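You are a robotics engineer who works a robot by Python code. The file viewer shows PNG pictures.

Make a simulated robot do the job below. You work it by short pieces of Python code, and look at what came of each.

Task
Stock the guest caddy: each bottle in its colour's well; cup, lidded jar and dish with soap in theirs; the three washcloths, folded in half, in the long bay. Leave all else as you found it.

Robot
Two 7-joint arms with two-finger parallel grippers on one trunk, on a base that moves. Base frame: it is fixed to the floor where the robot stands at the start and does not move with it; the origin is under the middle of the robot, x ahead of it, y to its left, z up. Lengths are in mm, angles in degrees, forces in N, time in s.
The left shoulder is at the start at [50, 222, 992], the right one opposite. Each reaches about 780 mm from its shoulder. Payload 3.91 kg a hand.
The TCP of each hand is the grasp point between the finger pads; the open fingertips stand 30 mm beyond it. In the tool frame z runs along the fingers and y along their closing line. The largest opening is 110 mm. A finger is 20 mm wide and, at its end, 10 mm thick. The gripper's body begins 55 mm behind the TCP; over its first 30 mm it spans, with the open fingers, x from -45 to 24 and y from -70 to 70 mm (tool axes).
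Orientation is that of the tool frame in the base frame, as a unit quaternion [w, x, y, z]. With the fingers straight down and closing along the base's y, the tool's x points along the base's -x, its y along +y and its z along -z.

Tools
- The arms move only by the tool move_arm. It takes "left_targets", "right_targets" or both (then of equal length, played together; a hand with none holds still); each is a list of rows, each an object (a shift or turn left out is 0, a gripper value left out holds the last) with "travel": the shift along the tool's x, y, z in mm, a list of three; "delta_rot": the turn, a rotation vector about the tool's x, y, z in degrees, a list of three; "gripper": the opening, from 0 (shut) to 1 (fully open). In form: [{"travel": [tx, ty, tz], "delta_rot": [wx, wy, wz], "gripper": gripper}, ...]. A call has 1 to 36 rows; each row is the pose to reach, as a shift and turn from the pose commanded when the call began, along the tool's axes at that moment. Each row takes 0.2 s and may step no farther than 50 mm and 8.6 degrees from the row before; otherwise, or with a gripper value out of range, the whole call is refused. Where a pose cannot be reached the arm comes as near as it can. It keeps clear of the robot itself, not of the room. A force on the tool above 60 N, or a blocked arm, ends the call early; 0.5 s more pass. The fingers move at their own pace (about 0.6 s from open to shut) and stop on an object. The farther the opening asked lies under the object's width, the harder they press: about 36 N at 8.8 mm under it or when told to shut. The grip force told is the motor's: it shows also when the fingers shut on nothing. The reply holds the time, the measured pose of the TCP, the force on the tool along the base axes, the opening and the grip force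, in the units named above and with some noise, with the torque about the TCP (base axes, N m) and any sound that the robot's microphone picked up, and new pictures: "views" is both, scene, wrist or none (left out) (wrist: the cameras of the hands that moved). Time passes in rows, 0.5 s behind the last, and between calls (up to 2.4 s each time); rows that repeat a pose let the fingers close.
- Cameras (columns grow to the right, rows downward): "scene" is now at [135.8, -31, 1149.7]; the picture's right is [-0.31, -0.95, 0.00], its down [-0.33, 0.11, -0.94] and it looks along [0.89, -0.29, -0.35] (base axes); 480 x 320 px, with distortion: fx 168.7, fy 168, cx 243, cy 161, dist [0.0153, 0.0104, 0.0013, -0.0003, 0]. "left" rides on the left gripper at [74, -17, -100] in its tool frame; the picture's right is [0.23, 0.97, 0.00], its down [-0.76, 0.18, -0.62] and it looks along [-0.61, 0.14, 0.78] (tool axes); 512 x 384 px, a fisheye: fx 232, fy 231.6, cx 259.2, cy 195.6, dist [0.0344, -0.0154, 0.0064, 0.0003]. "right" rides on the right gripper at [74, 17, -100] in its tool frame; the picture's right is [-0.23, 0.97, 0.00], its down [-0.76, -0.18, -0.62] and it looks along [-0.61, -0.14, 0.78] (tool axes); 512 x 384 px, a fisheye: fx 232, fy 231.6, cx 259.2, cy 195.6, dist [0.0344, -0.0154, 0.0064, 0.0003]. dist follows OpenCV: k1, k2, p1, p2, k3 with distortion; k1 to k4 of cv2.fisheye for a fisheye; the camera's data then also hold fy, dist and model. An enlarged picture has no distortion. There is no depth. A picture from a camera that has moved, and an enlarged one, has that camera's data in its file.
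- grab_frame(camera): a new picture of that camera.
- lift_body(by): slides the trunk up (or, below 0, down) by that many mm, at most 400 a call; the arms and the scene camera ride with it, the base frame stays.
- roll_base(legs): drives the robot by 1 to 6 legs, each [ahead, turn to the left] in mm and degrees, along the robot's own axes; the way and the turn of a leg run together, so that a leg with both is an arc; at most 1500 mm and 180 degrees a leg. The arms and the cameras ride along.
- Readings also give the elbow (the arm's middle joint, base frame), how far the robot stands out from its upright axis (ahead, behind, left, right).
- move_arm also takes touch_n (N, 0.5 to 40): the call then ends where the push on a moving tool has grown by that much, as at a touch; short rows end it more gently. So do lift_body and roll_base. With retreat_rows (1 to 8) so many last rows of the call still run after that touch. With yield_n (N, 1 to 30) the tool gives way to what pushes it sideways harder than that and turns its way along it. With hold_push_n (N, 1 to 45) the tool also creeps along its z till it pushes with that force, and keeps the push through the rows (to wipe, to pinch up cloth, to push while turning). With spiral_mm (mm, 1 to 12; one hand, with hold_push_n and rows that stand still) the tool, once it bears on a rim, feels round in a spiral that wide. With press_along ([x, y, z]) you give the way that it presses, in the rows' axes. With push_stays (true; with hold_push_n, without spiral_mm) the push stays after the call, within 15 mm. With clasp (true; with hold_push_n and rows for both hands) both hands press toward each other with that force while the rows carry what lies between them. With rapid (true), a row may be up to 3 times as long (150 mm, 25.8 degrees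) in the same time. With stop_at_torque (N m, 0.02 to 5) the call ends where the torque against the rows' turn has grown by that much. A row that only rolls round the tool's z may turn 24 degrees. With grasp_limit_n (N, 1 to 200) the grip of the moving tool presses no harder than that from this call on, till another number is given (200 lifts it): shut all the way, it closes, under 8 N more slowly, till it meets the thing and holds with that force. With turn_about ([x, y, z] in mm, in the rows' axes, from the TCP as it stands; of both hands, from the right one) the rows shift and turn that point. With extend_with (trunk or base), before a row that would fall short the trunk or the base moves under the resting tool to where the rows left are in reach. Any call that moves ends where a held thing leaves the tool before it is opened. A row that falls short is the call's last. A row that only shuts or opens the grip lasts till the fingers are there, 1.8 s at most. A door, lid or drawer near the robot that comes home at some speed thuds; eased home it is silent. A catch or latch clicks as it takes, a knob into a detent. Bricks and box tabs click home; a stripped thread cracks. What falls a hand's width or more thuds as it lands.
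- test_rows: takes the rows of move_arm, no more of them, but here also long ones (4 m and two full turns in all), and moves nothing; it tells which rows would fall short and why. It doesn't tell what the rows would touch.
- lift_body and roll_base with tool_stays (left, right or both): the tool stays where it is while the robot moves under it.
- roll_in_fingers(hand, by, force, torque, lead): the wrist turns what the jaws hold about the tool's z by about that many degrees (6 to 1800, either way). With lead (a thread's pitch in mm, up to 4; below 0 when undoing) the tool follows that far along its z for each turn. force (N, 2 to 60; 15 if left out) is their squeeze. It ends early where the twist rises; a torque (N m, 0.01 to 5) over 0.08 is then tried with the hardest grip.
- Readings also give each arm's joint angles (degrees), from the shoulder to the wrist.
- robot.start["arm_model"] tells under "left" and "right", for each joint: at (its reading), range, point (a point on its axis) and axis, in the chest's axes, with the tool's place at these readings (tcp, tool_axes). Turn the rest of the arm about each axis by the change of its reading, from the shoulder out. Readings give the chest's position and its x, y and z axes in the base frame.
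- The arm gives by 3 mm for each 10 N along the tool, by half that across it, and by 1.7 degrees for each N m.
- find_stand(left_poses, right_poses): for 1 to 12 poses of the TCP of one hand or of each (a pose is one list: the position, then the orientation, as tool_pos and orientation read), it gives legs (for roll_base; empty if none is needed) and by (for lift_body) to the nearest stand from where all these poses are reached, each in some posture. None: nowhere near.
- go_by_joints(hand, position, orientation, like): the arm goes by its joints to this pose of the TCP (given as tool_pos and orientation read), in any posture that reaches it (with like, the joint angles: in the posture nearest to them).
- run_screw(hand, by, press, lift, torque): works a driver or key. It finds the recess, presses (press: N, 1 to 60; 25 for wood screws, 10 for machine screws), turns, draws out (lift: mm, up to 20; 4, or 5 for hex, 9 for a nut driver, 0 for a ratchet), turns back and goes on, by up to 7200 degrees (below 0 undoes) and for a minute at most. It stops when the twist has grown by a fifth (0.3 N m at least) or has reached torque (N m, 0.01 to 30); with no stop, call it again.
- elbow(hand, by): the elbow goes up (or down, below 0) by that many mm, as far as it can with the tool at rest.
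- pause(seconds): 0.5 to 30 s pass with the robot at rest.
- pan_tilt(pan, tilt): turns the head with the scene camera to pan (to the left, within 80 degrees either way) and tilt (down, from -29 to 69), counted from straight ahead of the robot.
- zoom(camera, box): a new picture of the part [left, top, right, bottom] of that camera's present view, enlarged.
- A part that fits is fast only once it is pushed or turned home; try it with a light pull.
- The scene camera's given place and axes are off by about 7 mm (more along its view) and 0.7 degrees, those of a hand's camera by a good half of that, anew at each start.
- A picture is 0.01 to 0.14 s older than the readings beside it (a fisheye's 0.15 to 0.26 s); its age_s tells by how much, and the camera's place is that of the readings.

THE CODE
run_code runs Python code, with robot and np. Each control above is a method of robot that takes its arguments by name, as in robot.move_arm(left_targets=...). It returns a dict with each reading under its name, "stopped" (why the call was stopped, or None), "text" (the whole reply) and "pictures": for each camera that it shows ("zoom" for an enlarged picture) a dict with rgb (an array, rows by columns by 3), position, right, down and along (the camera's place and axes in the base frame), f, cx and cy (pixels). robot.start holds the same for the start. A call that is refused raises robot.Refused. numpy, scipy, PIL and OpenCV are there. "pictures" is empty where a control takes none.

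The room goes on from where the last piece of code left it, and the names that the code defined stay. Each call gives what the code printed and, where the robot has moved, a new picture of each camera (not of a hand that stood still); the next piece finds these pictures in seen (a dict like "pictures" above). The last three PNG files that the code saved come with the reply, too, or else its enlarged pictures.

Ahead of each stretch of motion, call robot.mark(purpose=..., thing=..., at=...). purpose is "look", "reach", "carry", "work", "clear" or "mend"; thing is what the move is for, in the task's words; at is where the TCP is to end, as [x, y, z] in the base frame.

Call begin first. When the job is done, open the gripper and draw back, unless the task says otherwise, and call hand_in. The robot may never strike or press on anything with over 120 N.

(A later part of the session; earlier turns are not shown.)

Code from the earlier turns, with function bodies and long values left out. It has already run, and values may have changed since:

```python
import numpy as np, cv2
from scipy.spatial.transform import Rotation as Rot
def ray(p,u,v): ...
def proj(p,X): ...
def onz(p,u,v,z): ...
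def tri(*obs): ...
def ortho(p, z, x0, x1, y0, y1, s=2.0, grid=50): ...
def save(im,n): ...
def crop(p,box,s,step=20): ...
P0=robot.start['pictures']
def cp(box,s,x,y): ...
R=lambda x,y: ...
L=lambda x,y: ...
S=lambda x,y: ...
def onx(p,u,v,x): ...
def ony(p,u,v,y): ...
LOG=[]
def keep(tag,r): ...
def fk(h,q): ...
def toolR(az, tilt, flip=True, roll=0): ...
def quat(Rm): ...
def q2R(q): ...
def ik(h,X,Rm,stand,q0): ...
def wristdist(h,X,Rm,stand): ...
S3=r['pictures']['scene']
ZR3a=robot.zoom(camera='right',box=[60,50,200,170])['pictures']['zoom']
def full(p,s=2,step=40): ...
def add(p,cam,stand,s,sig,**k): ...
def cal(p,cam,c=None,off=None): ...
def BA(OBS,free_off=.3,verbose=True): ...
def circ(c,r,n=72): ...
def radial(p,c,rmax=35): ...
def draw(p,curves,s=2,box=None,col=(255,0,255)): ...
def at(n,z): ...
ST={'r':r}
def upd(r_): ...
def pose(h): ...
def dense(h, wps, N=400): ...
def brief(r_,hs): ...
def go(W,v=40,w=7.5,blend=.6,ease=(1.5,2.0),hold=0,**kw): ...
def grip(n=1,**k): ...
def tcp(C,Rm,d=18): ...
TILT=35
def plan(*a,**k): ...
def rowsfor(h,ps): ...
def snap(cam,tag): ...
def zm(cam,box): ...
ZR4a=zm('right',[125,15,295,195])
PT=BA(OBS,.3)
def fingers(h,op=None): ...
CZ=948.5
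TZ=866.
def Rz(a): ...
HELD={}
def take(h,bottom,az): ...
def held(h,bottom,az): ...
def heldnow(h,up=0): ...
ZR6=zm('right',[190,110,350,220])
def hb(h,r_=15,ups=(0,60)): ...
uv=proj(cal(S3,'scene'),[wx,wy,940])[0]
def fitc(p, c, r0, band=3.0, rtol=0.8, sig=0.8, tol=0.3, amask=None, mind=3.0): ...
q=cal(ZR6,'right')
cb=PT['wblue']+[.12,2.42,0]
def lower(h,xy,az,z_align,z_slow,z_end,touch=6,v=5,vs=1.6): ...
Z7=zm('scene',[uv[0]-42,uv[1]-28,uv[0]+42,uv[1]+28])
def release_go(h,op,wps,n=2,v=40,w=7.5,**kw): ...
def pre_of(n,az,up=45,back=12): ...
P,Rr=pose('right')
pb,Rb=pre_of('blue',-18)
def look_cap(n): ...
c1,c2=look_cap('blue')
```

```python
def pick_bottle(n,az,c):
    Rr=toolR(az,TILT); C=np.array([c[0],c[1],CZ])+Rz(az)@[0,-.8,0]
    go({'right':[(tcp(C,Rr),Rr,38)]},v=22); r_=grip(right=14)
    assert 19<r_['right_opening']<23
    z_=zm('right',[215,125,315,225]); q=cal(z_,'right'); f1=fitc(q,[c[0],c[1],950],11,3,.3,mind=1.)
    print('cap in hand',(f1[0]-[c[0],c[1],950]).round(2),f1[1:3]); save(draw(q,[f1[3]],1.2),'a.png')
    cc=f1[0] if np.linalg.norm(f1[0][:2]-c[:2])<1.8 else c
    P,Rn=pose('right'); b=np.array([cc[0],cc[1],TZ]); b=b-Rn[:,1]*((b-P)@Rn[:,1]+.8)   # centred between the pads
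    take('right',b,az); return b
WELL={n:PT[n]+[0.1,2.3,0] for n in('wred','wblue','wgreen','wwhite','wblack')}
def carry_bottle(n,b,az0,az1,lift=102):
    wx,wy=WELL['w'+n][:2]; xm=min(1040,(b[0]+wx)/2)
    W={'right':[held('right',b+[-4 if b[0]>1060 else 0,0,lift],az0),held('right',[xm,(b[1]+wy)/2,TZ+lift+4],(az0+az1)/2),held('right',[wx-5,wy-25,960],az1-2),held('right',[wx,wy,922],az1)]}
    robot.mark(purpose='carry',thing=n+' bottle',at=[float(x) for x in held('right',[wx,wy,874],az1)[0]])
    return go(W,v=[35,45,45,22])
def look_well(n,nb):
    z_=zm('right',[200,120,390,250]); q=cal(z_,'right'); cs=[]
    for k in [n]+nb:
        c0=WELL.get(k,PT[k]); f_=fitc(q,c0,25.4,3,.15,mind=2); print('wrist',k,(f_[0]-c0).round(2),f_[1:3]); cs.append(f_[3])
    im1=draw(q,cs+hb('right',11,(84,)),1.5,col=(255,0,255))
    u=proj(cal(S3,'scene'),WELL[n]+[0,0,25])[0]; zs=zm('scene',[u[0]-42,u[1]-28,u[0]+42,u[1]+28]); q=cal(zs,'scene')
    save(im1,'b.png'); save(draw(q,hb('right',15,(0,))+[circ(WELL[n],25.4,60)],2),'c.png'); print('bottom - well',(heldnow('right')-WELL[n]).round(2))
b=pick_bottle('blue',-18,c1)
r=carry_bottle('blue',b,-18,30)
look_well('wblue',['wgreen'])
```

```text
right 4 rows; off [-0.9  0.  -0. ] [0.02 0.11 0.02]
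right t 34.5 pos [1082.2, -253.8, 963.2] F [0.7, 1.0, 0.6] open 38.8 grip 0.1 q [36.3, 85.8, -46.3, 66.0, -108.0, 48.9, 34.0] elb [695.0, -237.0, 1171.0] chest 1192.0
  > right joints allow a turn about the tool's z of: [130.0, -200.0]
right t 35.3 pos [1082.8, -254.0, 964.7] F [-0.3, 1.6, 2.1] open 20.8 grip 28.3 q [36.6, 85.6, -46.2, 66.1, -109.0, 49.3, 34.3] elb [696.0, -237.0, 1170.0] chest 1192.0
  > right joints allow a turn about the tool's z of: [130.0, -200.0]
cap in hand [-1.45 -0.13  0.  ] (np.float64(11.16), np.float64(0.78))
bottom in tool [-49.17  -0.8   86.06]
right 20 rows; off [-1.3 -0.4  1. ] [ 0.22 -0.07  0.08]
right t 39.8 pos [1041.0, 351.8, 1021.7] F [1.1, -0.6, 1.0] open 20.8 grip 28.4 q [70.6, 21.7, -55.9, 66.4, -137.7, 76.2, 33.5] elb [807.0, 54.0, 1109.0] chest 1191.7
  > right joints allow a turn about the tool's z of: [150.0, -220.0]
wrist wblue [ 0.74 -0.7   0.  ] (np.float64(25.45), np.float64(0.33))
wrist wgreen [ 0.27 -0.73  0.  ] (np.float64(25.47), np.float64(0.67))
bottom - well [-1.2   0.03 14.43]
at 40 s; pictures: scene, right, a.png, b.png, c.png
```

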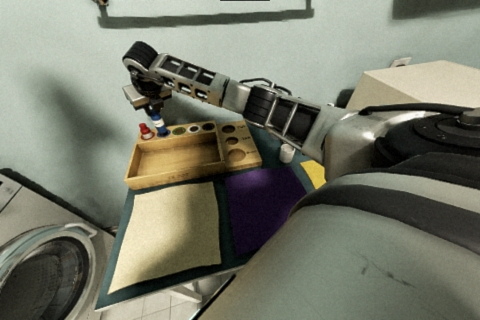

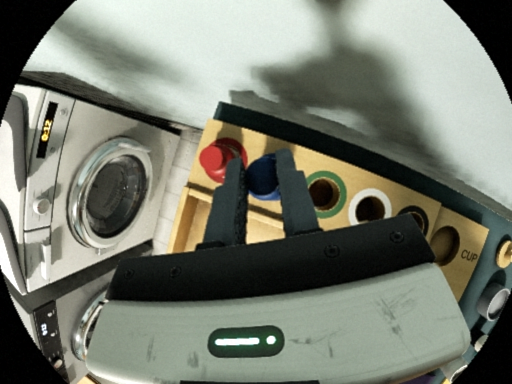

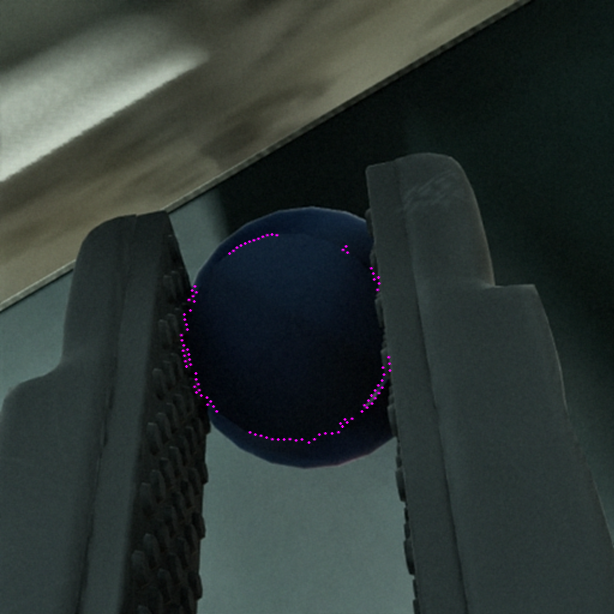

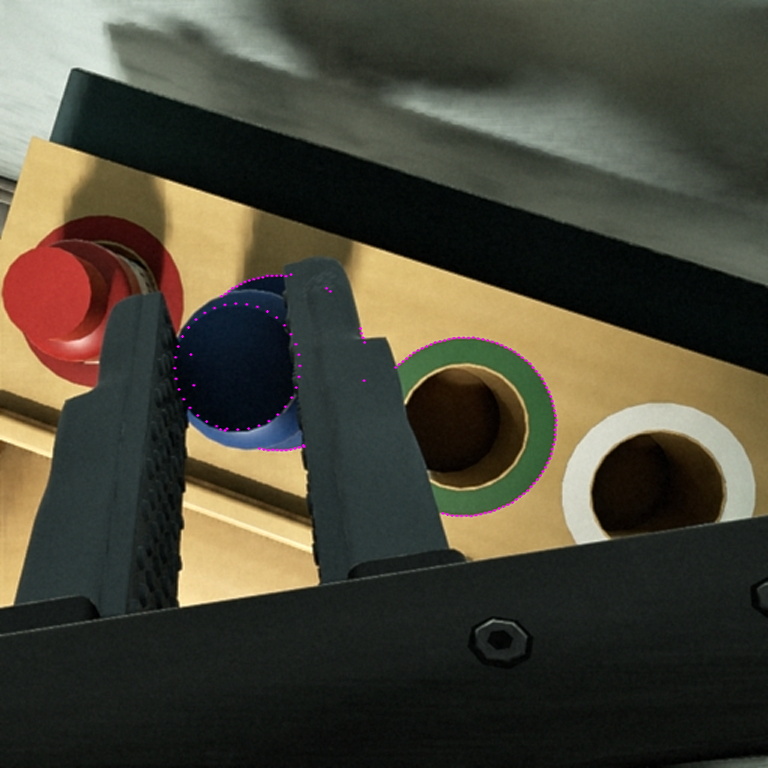

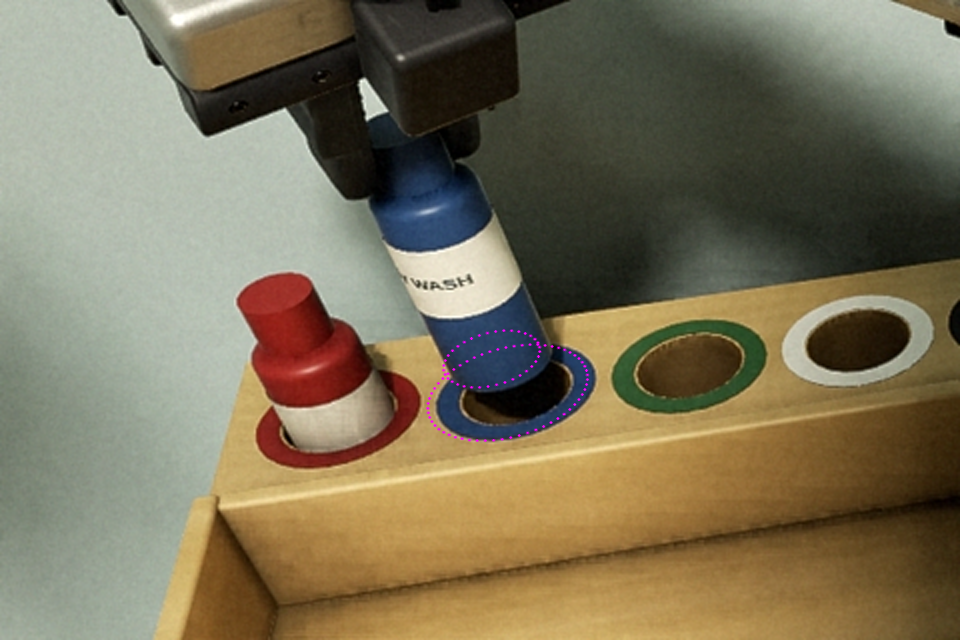

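```python
r=lower('right',WELL['wblue'][:2]+[.5,-.6],30,915,877.5,869)
assert heldnow('right')[2]<877.5
def next_bottle(n,az,azmid):
    P,Rr=pose('right'); HELD.pop('right'); pb,Rb=pre_of(n,az)
    robot.mark(purpose='reach',thing=n+' bottle',at=[float(x) for x in tcp(at(n,CZ),Rb)])
    mid=(P+pb)/2; mid[2]=1030; mid[0]=min(mid[0],1035)
    release_go('right',38,[(P+[-8,-4,48],Rr,38),(mid,toolR(azmid,TILT),48),(pb,Rb,48)],v=[30,45,45])
    return look_cap(n)
c1,c2=next_bottle('green',-14,8)
```

```text
right 15 rows; off [-0.   0.2  5.4] [ 0.33 -0.05  0.11]
right t 43.2 pos [1042.8, 351.8, 973.1] F [1.4, 1.3, 1.8] open 20.8 grip 21.4 q [66.4, 21.4, -57.4, 64.4, -139.7, 70.4, 34.2] elb [801.0, 52.0, 1088.0] chest 1191.7
STOPPED stopped in row 15 (right hand): the force on the tool changed by as much as was asked; the commanded pose now lies on the row's line, as far along as the tool got
  > right joints allow a turn about the tool's z of: [150.0, -220.0]
  > stopped in row 15 (right hand): the force on the tool changed by as much as was asked; the commanded pose now lies on the row's line, as far along as the tool got
bottom [1050.8  357.   874.4]
17 rows; off [-0.5 -0.6  2.5] [-0.5  -0.13 -0.13]
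right t 47.3 pos [1046.4, -145.5, 1010.7] F [0.6, 2.4, 0.1] open 47.7 grip 0.0 q [37.9, 90.6, -43.1, 92.3, -117.5, 61.4, 52.9] elb [683.0, -246.0, 1193.1] chest 1191.7
  > right joints allow a turn about the tool's z of: [120.0, -220.0]
cap [ 1.34 -2.45  0.  ] (np.float64(11.31), np.float64(0.92)) body [-0.23 -2.53  0.  ] (np.float64(15.37), np.float64(0.56))
at 47 s; pictures: scene, right, a.png
```

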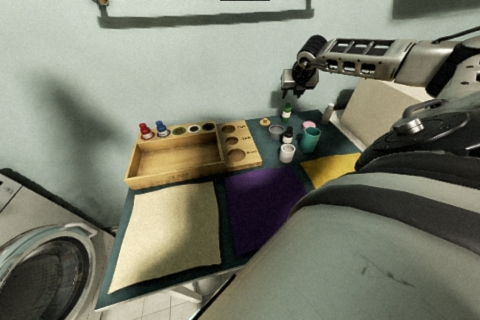

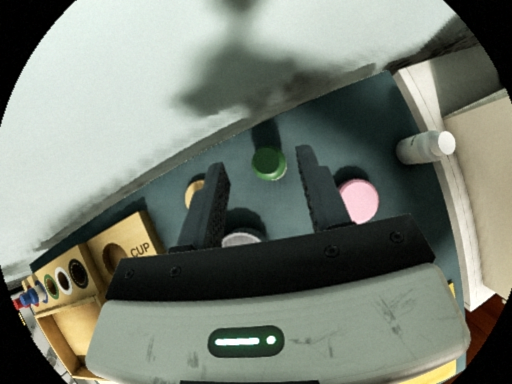

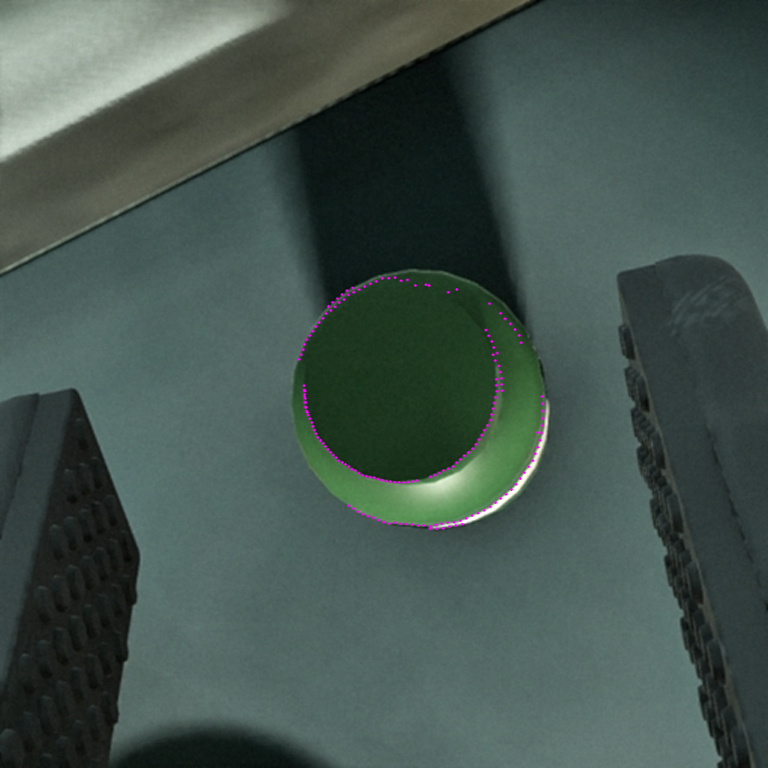

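```python
MOUNT={}
for h in('left','right'):
    p=P0[h]; A=np.stack([p['right'],p['down'],p['along']],1); Rr=q2R(robot.start[h+'_orientation'])
    sg=1 if h=='right' else -1
    al=np.array([-74,-17*sg,95.]); print(Rr.T@A[:,2],Rr.T@(p['position']-robot.start[h+'_tool_pos']))
Ms=[];ts=[]
for tag,c,p,rd in LOG:
    if c=='right' and 'right_tool_pos' in rd:
        A=np.stack([p['right'],p['down'],p['along']],1); Rr=q2R(rd['right_orientation']); print(tag,(Rr.T@(p['position']-rd['right_tool_pos'])).round(1),(Rr.T@A[:,2]).round(4),p['age_s'])
c1,c2=look_cap('green'); p=LOG[-1][2]; print(p['position'],LOG[-2][2]['position'],p['age_s'])
```

```text
[-0.6067  0.1407  0.7824] [  73.6  -18.3 -100.3]
[-0.60555125 -0.14184825  0.783097  ] [  73.16347551   16.94398297 -101.38050746]
start [  73.2   16.9 -101.4] [-0.6056 -0.1418  0.7831] 0.244
up_w [  73.1   16.9 -101.3] [-0.6052 -0.1421  0.7833] 0.248
pre_red [  74.7   17.1 -100.8] [-0.6076 -0.1408  0.7816] 0.25
grip_red [  74.5   17.3 -101. ] [-0.6072 -0.1413  0.7819] 0.24
over_wred [  74.3   17.5 -101. ] [-0.608  -0.1424  0.781 ] 0.256
pre_blue [  74.5   17.3 -100.7] [-0.6079 -0.1406  0.7815] 0.251
pre_green [  74.7   17.2 -100.7] [-0.6086 -0.1403  0.781 ] 0.243
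cap [ 1.35 -2.47  0.  ] (np.float64(11.32), np.float64(0.9)) body [-0.24 -2.51  0.  ] (np.float64(15.37), np.float64(0.57))
[1045.2 -161.9 1136.2] [1045.2 -161.9 1136.2] 0.243
at 47 s; pictures: a.png
```

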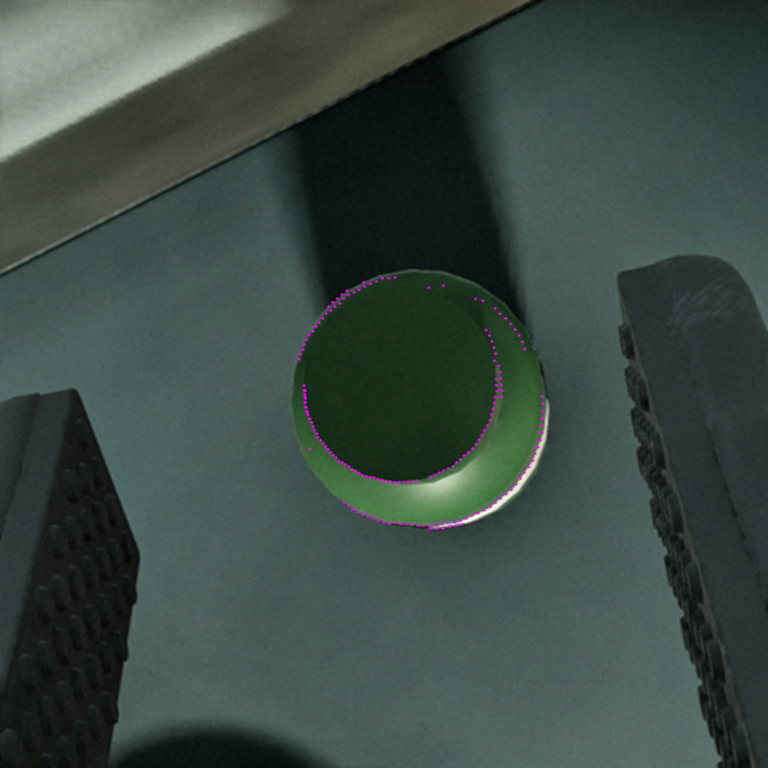

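```python
def pick_bottle(n,az,c):
    Rr=toolR(az,TILT); C=np.array([c[0],c[1],CZ])+Rz(az)@[0,-.8,0]
    go({'right':[(tcp(C,Rr),Rr,38)]},v=22)
    z_=zm('right',[215,125,315,225]); q=cal(z_,'right'); f1=fitc(q,[c[0],c[1],950],11.1,3.5,.3,mind=1.2)
    print('cap',(f1[0]-[c[0],c[1],950]).round(2),f1[1:3],f1[0].round(1)); save(draw(q,[f1[3]],1.2),'a.png')
    cc=f1[0]; P,Rn=pose('right'); dy=(cc-P)@Rn[:,1]+.8; dy=float(np.clip(dy,-2.5,2.5)); print('dy',dy)
    r_=upd(robot.move_arm(right_targets=[{'travel':[0,dy,0],'gripper':28/110},{'travel':[0,dy,0],'gripper':14/110},{'travel':[0,dy,0],'gripper':14/110}] if abs(dy)>.8 else [{'gripper':14/110}])); ST['gright']=14; brief(r_,['right'])
    assert 19<r_['right_opening']<23
    P,Rn=pose('right'); b=np.array([cc[0],cc[1],TZ]); b=b-Rn[:,1]*((b-P)@Rn[:,1]+.8)
    take('right',b,az); return b
def carry_bottle(n,b,az0,az1,lift=102):
    wx,wy=WELL['w'+n][:2]; xm=min(1040,(b[0]+wx)/2)
    W={'right':[held('right',b+[-4 if b[0]>1060 else 0,0,lift],az0),held('right',[xm,(b[1]+wy)/2,TZ+lift+4],(az0+az1)/2),held('right',[wx-5,wy-25,960],az1-2),held('right',[wx,wy,922],az1)]}
    robot.mark(purpose='carry',thing=n+' bottle',at=[float(x) for x in held('right',[wx,wy,874],az1)[0]])
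    return go(W,v=[35,45,45,22],ease=(1.5,3))
for k in('wgreen','wwhite','wblack'): WELL[k]=WELL[k]+[.2,-.7,0]
b=pick_bottle('green',-14,(c1+PT['green'])/2)
r=carry_bottle('green',b,-14,26,lift=90)
look_well('wgreen',['wwhite'])
```

```text
right 4 rows; off [0.1 0.9 0.2] [ 0.27  0.25 -0.14]
right t 48.8 pos [1059.1, -148.9, 963.4] F [0.8, 1.5, -1.1] open 38.8 grip 0.1 q [35.1, 86.1, -45.2, 86.4, -119.8, 55.5, 52.7] elb [694.0, -238.0, 1172.0] chest 1191.7
  > right joints allow a turn about the tool's z of: [120.0, -220.0]
cap [0.54 2.07 0.  ] (np.float64(11.55), np.float64(0.7)) [1069.8 -149.4  950. ]
dy -1.2634825811467045
right t 49.4 pos [1059.2, -147.9, 965.0] F [-0.3, 2.9, 2.6] open 20.8 grip 25.3 q [35.2, 86.1, -45.1, 86.5, -120.0, 55.8, 52.9] elb [694.0, -238.0, 1172.0] chest 1191.7
  > right joints allow a turn about the tool's z of: [120.0, -220.0]
bottom in tool [-47.75  -0.8   87.38]
right 17 rows; off [-1.4  0.3 -3.7] [-0.22  0.02  0.06]
right t 53.1 pos [1040.5, 294.5, 1017.3] F [0.8, 1.5, -0.2] open 20.8 grip 25.7 q [66.5, 30.8, -53.6, 77.1, -137.1, 79.4, 37.5] elb [808.0, 4.0, 1097.0] chest 1191.8
  > right joints allow a turn about the tool's z of: [150.0, -220.0]
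wrist wgreen [-0.27  1.08  0.  ] (np.float64(25.42), np.float64(0.39))
wrist wwhite [-0.32  1.23  0.  ] (np.float64(25.34), np.float64(0.73))
bottom - well [-1.49 -0.05 10.24]
at 53 s; pictures: scene, right, a.png, b.png, c.png
```

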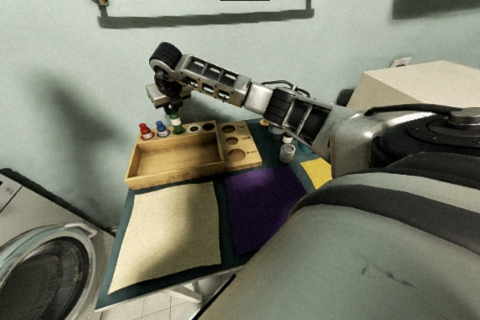

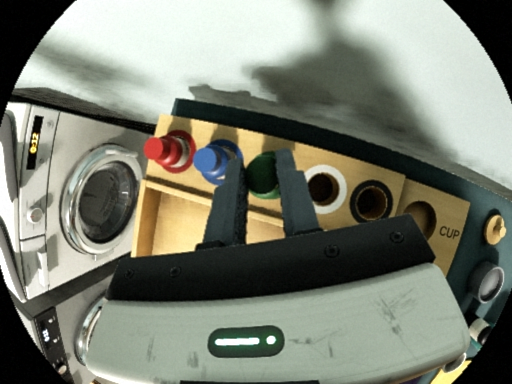

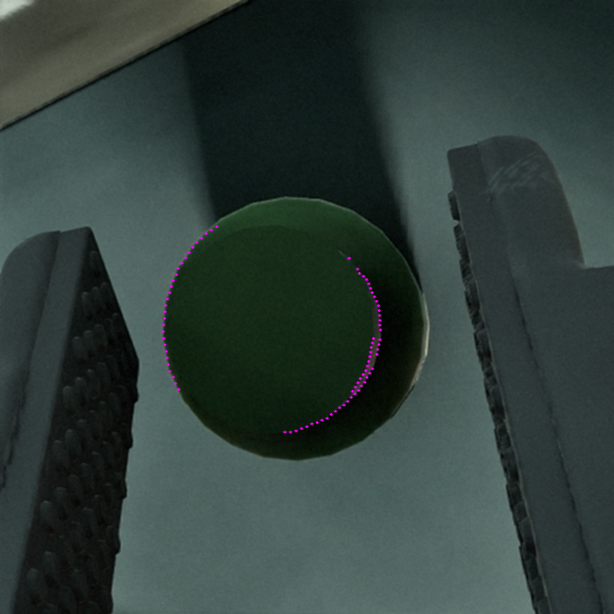

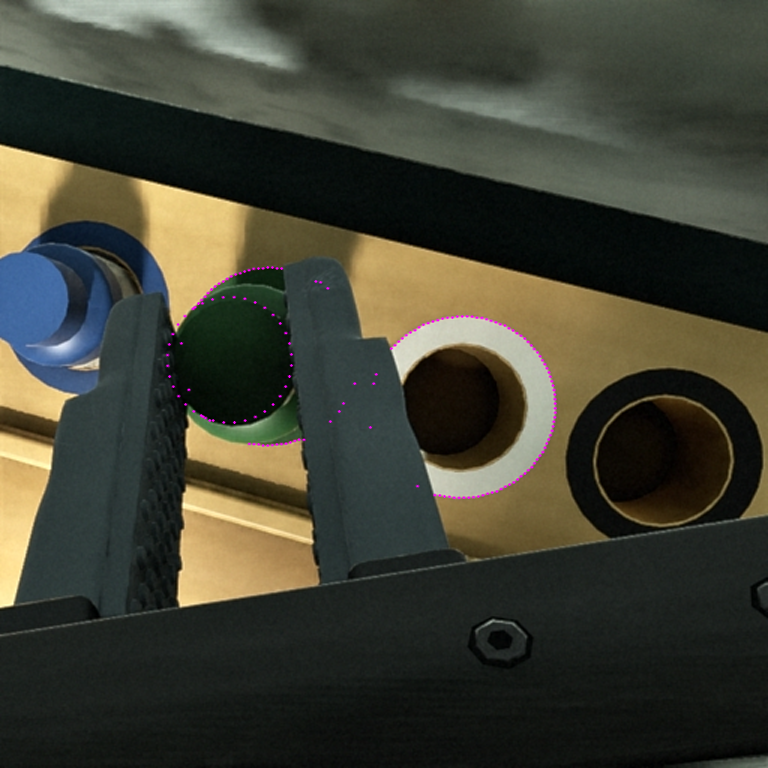

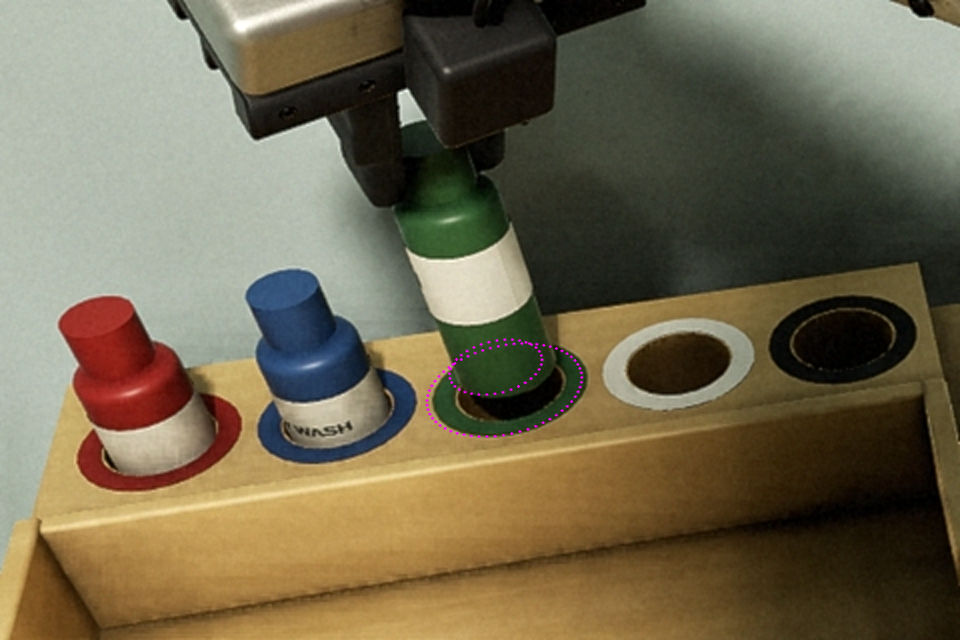

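```python
r=lower('right',WELL['wgreen'][:2]+[-.2,1.2],26,913,877.5,869)
assert heldnow('right')[2]<877.5
def release_go(h,op,wps,n=2,v=40,w=7.5,ease=(1.5,3),**kw):
    ST['g'+h]=op
    out,poses=plan({h:wps},v,w,ease=ease); rows=[{'gripper':op/110}]*n+out[h+'_targets']
    r_=upd(robot.move_arm(**{h+'_targets':rows},**kw)); ST['g'+h]=poses[h][1]
    P,Rr=pose(h); print(len(rows),'rows; off',(P-wps[-1][0]).round(1),np.degrees(Rot.from_matrix(Rr@wps[-1][1].T).as_rotvec()).round(2)); brief(r_,[h]); return r_
c1,c2=next_bottle('white',-26,0)
```

```text
right 15 rows; off [0.2 0.6 5.3] [-0.2  -0.09  0.06]
right t 56.6 pos [1041.9, 296.0, 973.3] F [1.2, 1.8, 1.5] open 20.8 grip 25.5 q [62.5, 30.3, -55.0, 75.3, -139.4, 74.0, 38.2] elb [801.0, 3.0, 1080.0] chest 1191.7
STOPPED stopped in row 15 (right hand): the force on the tool changed by as much as was asked; the commanded pose now lies on the row's line, as far along as the tool got
  > right joints allow a turn about the tool's z of: [150.0, -230.0]
  > stopped in row 15 (right hand): the force on the tool changed by as much as was asked; the commanded pose now lies on the row's line, as far along as the tool got
bottom [1051.   301.5  874.3]
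20 rows; off [ 0.3 -0.3 -2.7] [ 0.33 -0.09 -0.07]
right t 61.3 pos [997.5, -305.2, 1005.5] F [0.3, 2.4, 1.0] open 47.7 grip 0.1 q [35.9, 108.8, -61.5, 84.7, -98.2, 40.6, 47.6] elb [629.0, -264.0, 1261.9] chest 1191.8
  > right joints allow a turn about the tool's z of: [120.0, -220.0]
cap [0.56 1.12 0.  ] (np.float64(11.01), np.float64(0.71)) body [1.69 0.31 0.  ] (np.float64(15.29), np.float64(0.48))
at 61 s; pictures: scene, right, a.png
```

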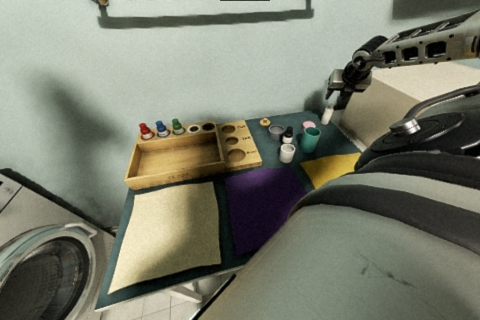

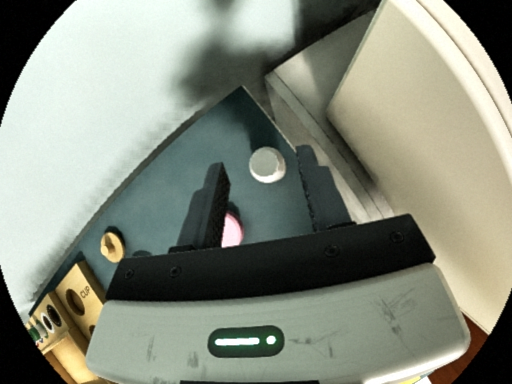

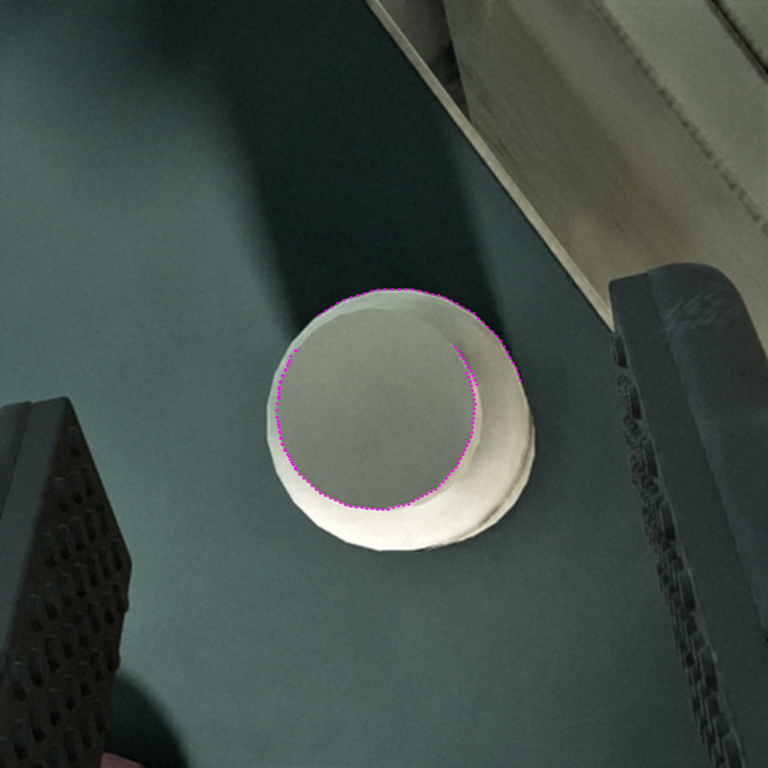

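```python
for k in('wwhite','wblack'): WELL[k]=WELL[k]+[-.2,.8,0]
b=pick_bottle('white',-26,c1)
r=carry_bottle('white',b,-26,22,lift=90)
look_well('wwhite',['wblack'])
```

```text
right 4 rows; off [-0.2 -0.2  0.1] [-0.21  0.15 -0.14]
right t 62.5 pos [1008.0, -310.0, 963.3] F [1.5, 1.8, 0.3] open 39.4 grip 0.0 q [33.8, 103.1, -63.5, 79.6, -101.5, 36.8, 49.3] elb [648.0, -261.0, 1239.0] chest 1191.8
  > right joints allow a turn about the tool's z of: [120.0, -220.0]
cap [ 0.93 -0.47  0.  ] (np.float64(11.43), np.float64(0.77)) [1018.8 -314.   950. ]
dy -0.4079404323735112
right t 63.0 pos [1008.2, -309.7, 964.8] F [0.9, 3.8, 4.3] open 20.8 grip 26.6 q [33.8, 103.3, -63.4, 79.7, -101.6, 36.7, 49.4] elb [647.0, -261.0, 1239.0] chest 1191.9
  > right joints allow a turn about the tool's z of: [120.0, -220.0]
bottom in tool [-47.41  -0.8   87.42]
right 19 rows; off [-0.8 -0.6  0.2] [ 0.08  0.3  -0.13]
right t 67.4 pos [1039.5, 239.8, 1021.0] F [0.4, 2.5, 0.6] open 20.8 grip 26.5 q [60.7, 37.3, -46.5, 85.6, -138.8, 83.7, 38.3] elb [800.0, -35.0, 1084.0] chest 1191.6
  > right joints allow a turn about the tool's z of: [150.0, -220.0]
wrist wwhite [ 0.36 -0.34  0.  ] (np.float64(25.49), np.float64(0.35))
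wrist wblack [ 1.08 -1.51  0.  ] (np.float64(25.44), np.float64(0.78))
bottom - well [-1.32 -0.46 13.6 ]
at 67 s; pictures: scene, right, a.png, b.png, c.png
```

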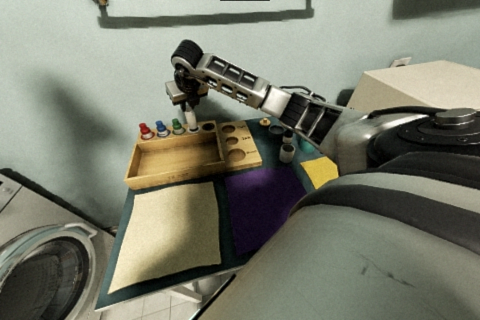

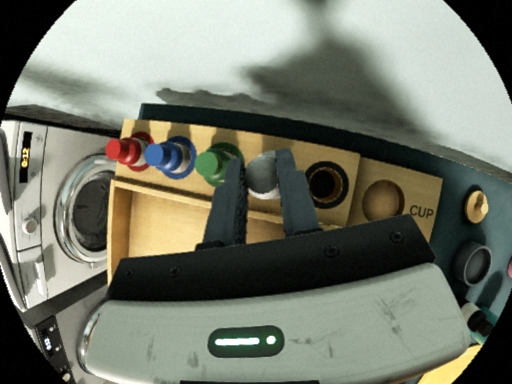

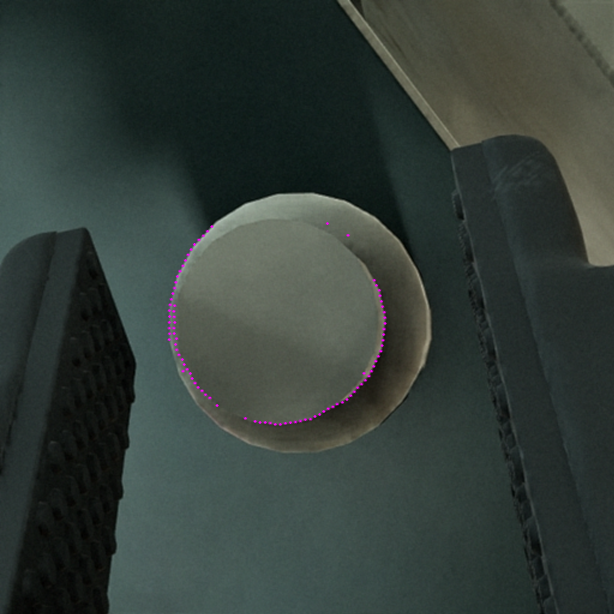

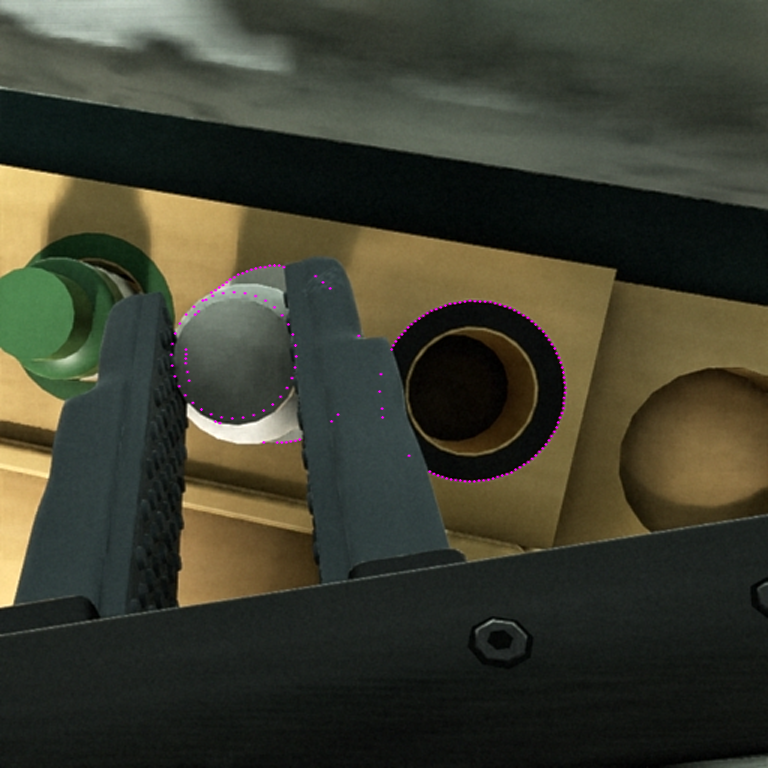

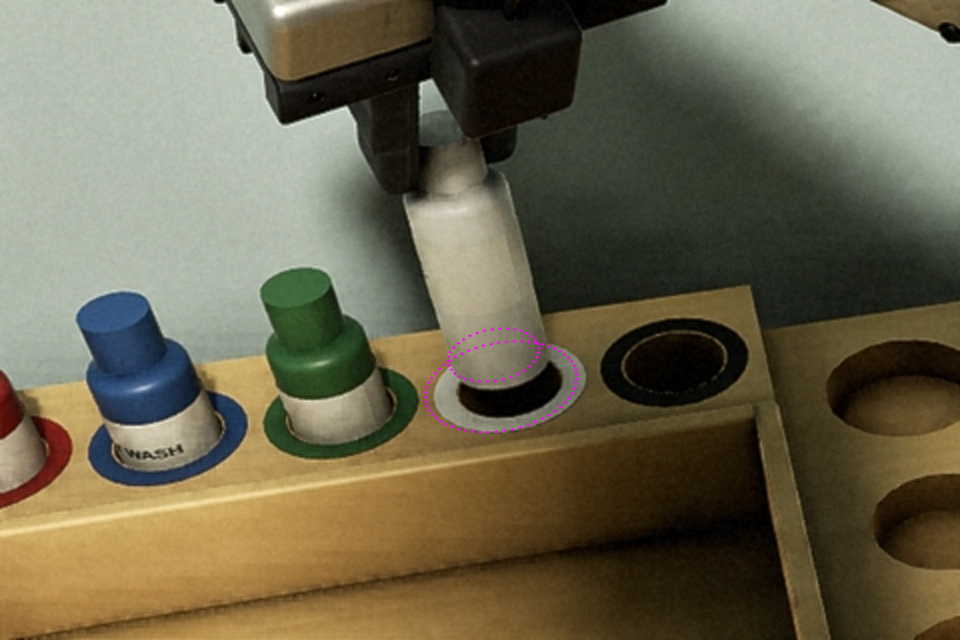

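```python
r=lower('right',WELL['wwhite'][:2]+[.9,-.3],22,914,877.5,869)
assert heldnow('right')[2]<877.5
c1,c2=next_bottle('black',-8,8)
```

```text
right 15 rows; off [0.3 0.2 5.5] [-0.04 -0.02  0.43]
right t 70.9 pos [1041.5, 240.3, 973.3] F [-1.4, 2.4, 2.9] open 20.8 grip 26.9 q [56.0, 37.3, -48.1, 84.0, -141.4, 77.1, 38.7] elb [791.0, -40.1, 1065.0] chest 1191.5
STOPPED stopped in row 15 (right hand): the force on the tool changed by as much as was asked; the commanded pose now lies on the row's line, as far along as the tool got
  > right joints allow a turn about the tool's z of: [150.0, -230.0]
  > stopped in row 15 (right hand): the force on the tool changed by as much as was asked; the commanded pose now lies on the row's line, as far along as the tool got
bottom [1052.   244.9  874.5]
14 rows; off [-1.2  0.2 -1.7] [ 0.17  0.12 -0.12]
right t 74.3 pos [890.7, -85.5, 1006.5] F [0.6, 1.5, -0.4] open 47.7 grip 0.1 q [28.6, 117.5, -51.6, 132.8, -125.5, 48.4, 84.8] elb [613.0, -254.0, 1306.0] chest 1191.5
  > right joints allow a turn about the tool's z of: [100.0, -310.0]
cap [-2.22 -2.26  0.  ] (np.float64(11.22), np.float64(0.57)) body [-2.56 -2.47  0.  ] (np.float64(15.77), np.float64(0.69))
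at 74 s; pictures: scene, right, a.png
```

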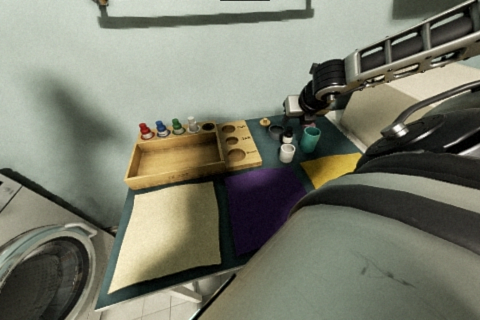

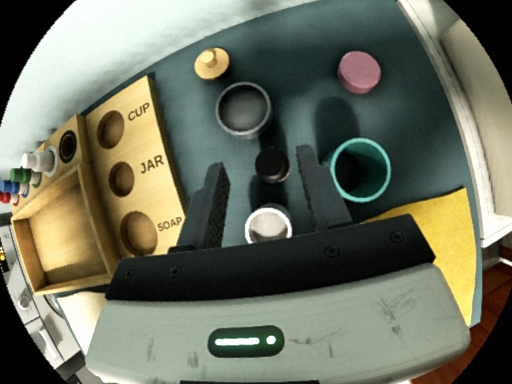

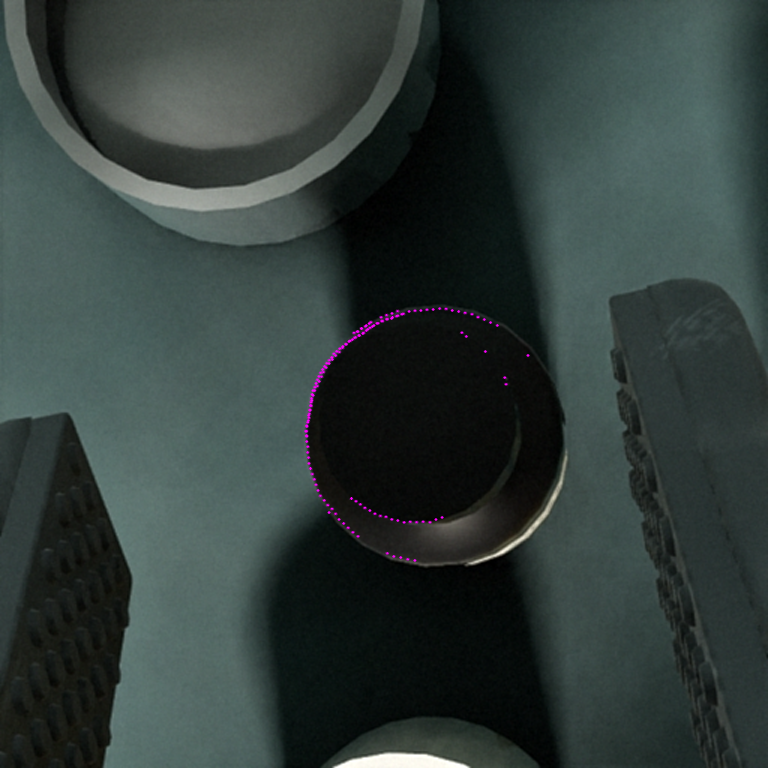

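```python
def bright(p,g=.5):
    q=dict(p); q['rgb']=(255*(p['rgb']/255.)**g).astype(np.uint8); return q
ZB=zm('right',[225,120,320,215]); q=bright(cal(ZB,'right'))
c0=at('black',950)+np.array([-2.5,-3,0]); f1=fitc(q,c0,11.1,2,.2,mind=1.2,sig=1.5); print(f1[:3])
ZC=zm('right',[180,35,290,145]); ZD=zm('right',[310,40,410,215]); ZE=zm('right',[235,190,305,260]); ZF=zm('right',[80,90,190,270])
ims=[draw(q,[f1[3]],1.2)]
M={}
for z_,items in((ZC,[('dish',30.2),('dish',27),('knob',7.5)]),(ZD,[('cup',26),('cup',23.2),('soap',22)]),(ZE,[('jar',22.5),('jar',19.5)]),(ZF,[('wcup',27.6),('wjar',24),('wsoap',31.7)])):
    q=cal(z_,'right'); cs=[]
    for n,r0 in items:
        f_=fitc(q,PT[n],r0,4.5,1.); print(n,f_[0].round(1),(f_[0]-PT[n]).round(1),f_[1:3]); cs.append(f_[3])
    ims.append(draw(q,cs,1.2))
save(np.hstack(ims[:2]),'a.png'); save(np.hstack(ims[2:4]),'b.png'); save(ims[4],'c.png')
```

```text
(array([911.62221563, -91.67605626, 950.        ]), np.float64(11.36), np.float64(0.78))
dish [984.  -80.4 894.2] [-2.3 -3.7  0. ] (np.float64(30.77), np.float64(0.9))
dish [984.1 -80.4 894.2] [-2.2 -3.7  0. ] (np.float64(27.59), np.float64(0.89))
knob [1065.4  -60.8  892.4] [-3.4 -4.2  0. ] (np.float64(7.47), np.float64(0.28))
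cup [ 881.5 -163.   944.4] [-1.2 -3.1  0. ] (np.float64(27.06), np.float64(0.87))
cup [ 881.5 -163.1  944.4] [-1.2 -3.2  0. ] (np.float64(23.83), np.float64(0.98))
soap [ 989.4 -224.3  887.7] [-2.5 -1.8  0. ] (np.float64(23.05), np.float64(0.43))
jar [851.8 -66.1 914.9] [-1.5 -2.8  0. ] (np.float64(22.94), np.float64(0.65))
jar [851.8 -66.2 914.9] [-1.5 -2.8  0. ] (np.float64(19.8), np.float64(0.56))
wcup [1041.4  104.2  888.4] [-1.8 -4.1  0. ] (np.float64(27.02), np.float64(0.42))
wjar [967.2 103.9 888.2] [-1.4 -4.3  0. ] (np.float64(24.0), np.float64(0.99))
wsoap [889.6 104.5 888.2] [-0.1 -4.   0. ] (np.float64(31.97), np.float64(0.88))
at 74 s; pictures: a.png, b.png, c.png
```

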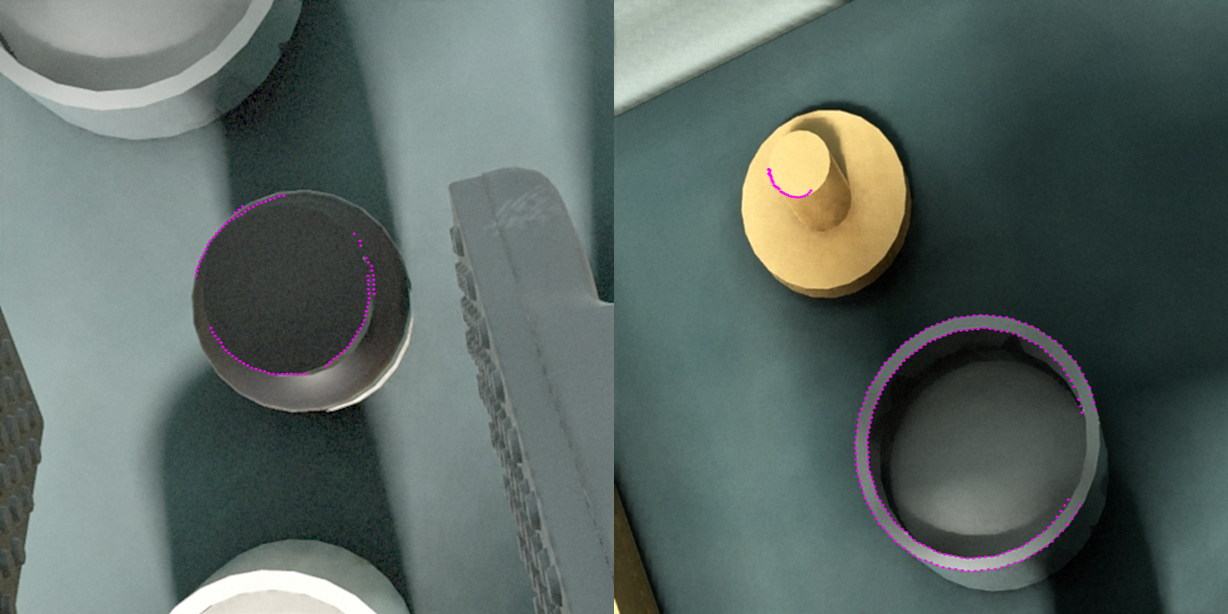

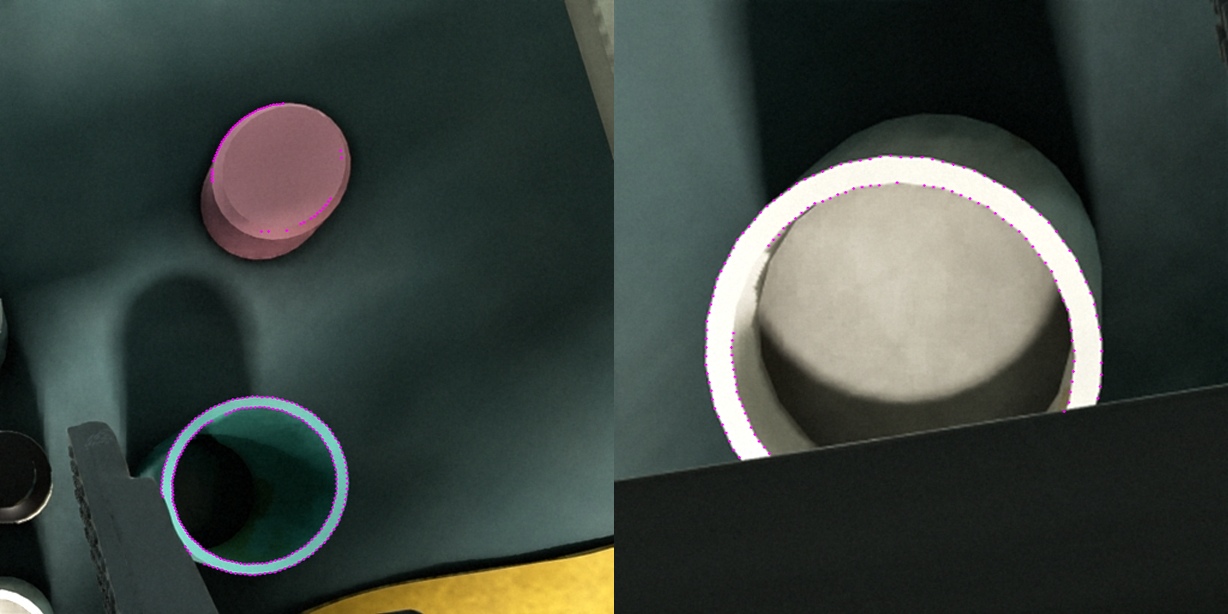

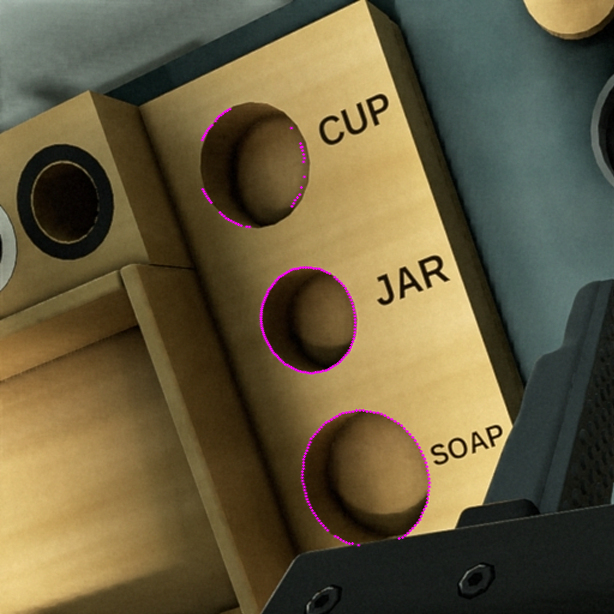

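```python
def pick_bottle(n,az,c):
    Rr=toolR(az,TILT); C=np.array([c[0],c[1],CZ])+Rz(az)@[0,-.8,0]
    go({'right':[(tcp(C,Rr),Rr,38)]},v=22)
    z_=zm('right',[215,125,315,225]); q=bright(cal(z_,'right')); f1=fitc(q,[c[0],c[1],950],11.1,2.5,.15,mind=1.2,sig=1.5); f2=fitc(q,[c[0],c[1],TZ+56],15.3,2.5,.3,mind=2,sig=1.2)
    print('cap',(f1[0]-[c[0],c[1],950]).round(2),f1[1:3],f1[0].round(1),'body',f2[0].round(1),f2[1:3]); save(draw(q,[f1[3],f2[3]],1.2),'a.png')
    cc=(f1[0]+f2[0])/2; P,Rn=pose('right'); dy=(cc-P)@Rn[:,1]+.8; dy=float(np.clip(dy,-2.5,2.5)); print('dy',dy)
    r_=upd(robot.move_arm(right_targets=[{'travel':[0,dy,0],'gripper':28/110},{'travel':[0,dy,0],'gripper':14/110},{'travel':[0,dy,0],'gripper':14/110}] if abs(dy)>.8 else [{'gripper':14/110}])); ST['gright']=14; brief(r_,['right'])
    assert 19<r_['right_opening']<23
    P,Rn=pose('right'); b=np.array([cc[0],cc[1],TZ]); b=b-Rn[:,1]*((b-P)@Rn[:,1]+.8)
    take('right',b,az); return b
WELL['wblack']=WELL['wblack']+[1.,-1.2,0]
b=pick_bottle('black',-8,PT['black']+[-.5,-.3,0])
wx,wy=WELL['wblack'][:2]
robot.mark(purpose='carry',thing='black bottle',at=[float(x) for x in held('right',[wx,wy,874],18)[0]])
r=go({'right':[held('right',b+[0,0,75],-8),held('right',[wx-12,wy-28,950],16),held('right',[wx,wy,922],18)]},v=[35,45,22],ease=(1.5,3),hold=1)
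look_well('wblack',[])
ZG=zm('right',[290,150,440,250]); q=cal(ZG,'right'); f_=fitc(q,PT['wcup'],27.8,4,1.); print('wcup',f_[:3]); save(draw(q,[f_[3]],1.5),'a.png')
```

```text
right 4 rows; off [ 0.2  0.2 -0.1] [-0.   -0.24 -0.05]
right t 75.5 pos [903.4, -88.2, 963.1] F [1.0, 2.3, 0.5] open 38.8 grip 0.1 q [26.8, 110.0, -56.0, 128.4, -135.4, 48.2, 88.9] elb [636.0, -257.0, 1274.0] chest 1191.6
  > right joints allow a turn about the tool's z of: [90.0, -310.0]
cap [0.57 1.92 0.  ] (np.float64(10.98), np.float64(0.8)) [914.1 -87.2 950. ] body [914.2 -87.3 922. ] (np.float64(15.83), np.float64(0.97))
dy -1.6524800297767512
right t 76.3 pos [903.5, -86.4, 964.8] F [1.1, 0.8, 4.3] open 20.8 grip 25.0 q [27.0, 109.9, -55.8, 128.6, -135.7, 48.7, 89.1] elb [636.0, -257.0, 1273.0] chest 1191.6
  > right joints allow a turn about the tool's z of: [90.0, -310.0]
bottom in tool [-48.67  -0.8   86.64]
right 14 rows; off [ 1.2  0.  -2.1] [-0.07  0.11 -0.19]
right t 79.4 pos [1042.8, 183.7, 1018.7] F [0.1, 1.4, 0.8] open 20.8 grip 24.9 q [54.5, 44.0, -40.1, 91.3, -139.0, 84.6, 38.5] elb [787.0, -75.0, 1075.0] chest 1191.8
  > right joints allow a turn about the tool's z of: [150.0, -220.0]
wrist wblack [0.06 0.87 0.  ] (np.float64(25.47), np.float64(0.38))
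bottom - well [ 1.05 -0.15 11.37]
wcup (array([1044.50429709,  109.92118846,  888.39103907]), np.float64(28.34), np.float64(0.92))
at 79 s; pictures: scene, right, b.png, c.png, a.png
```

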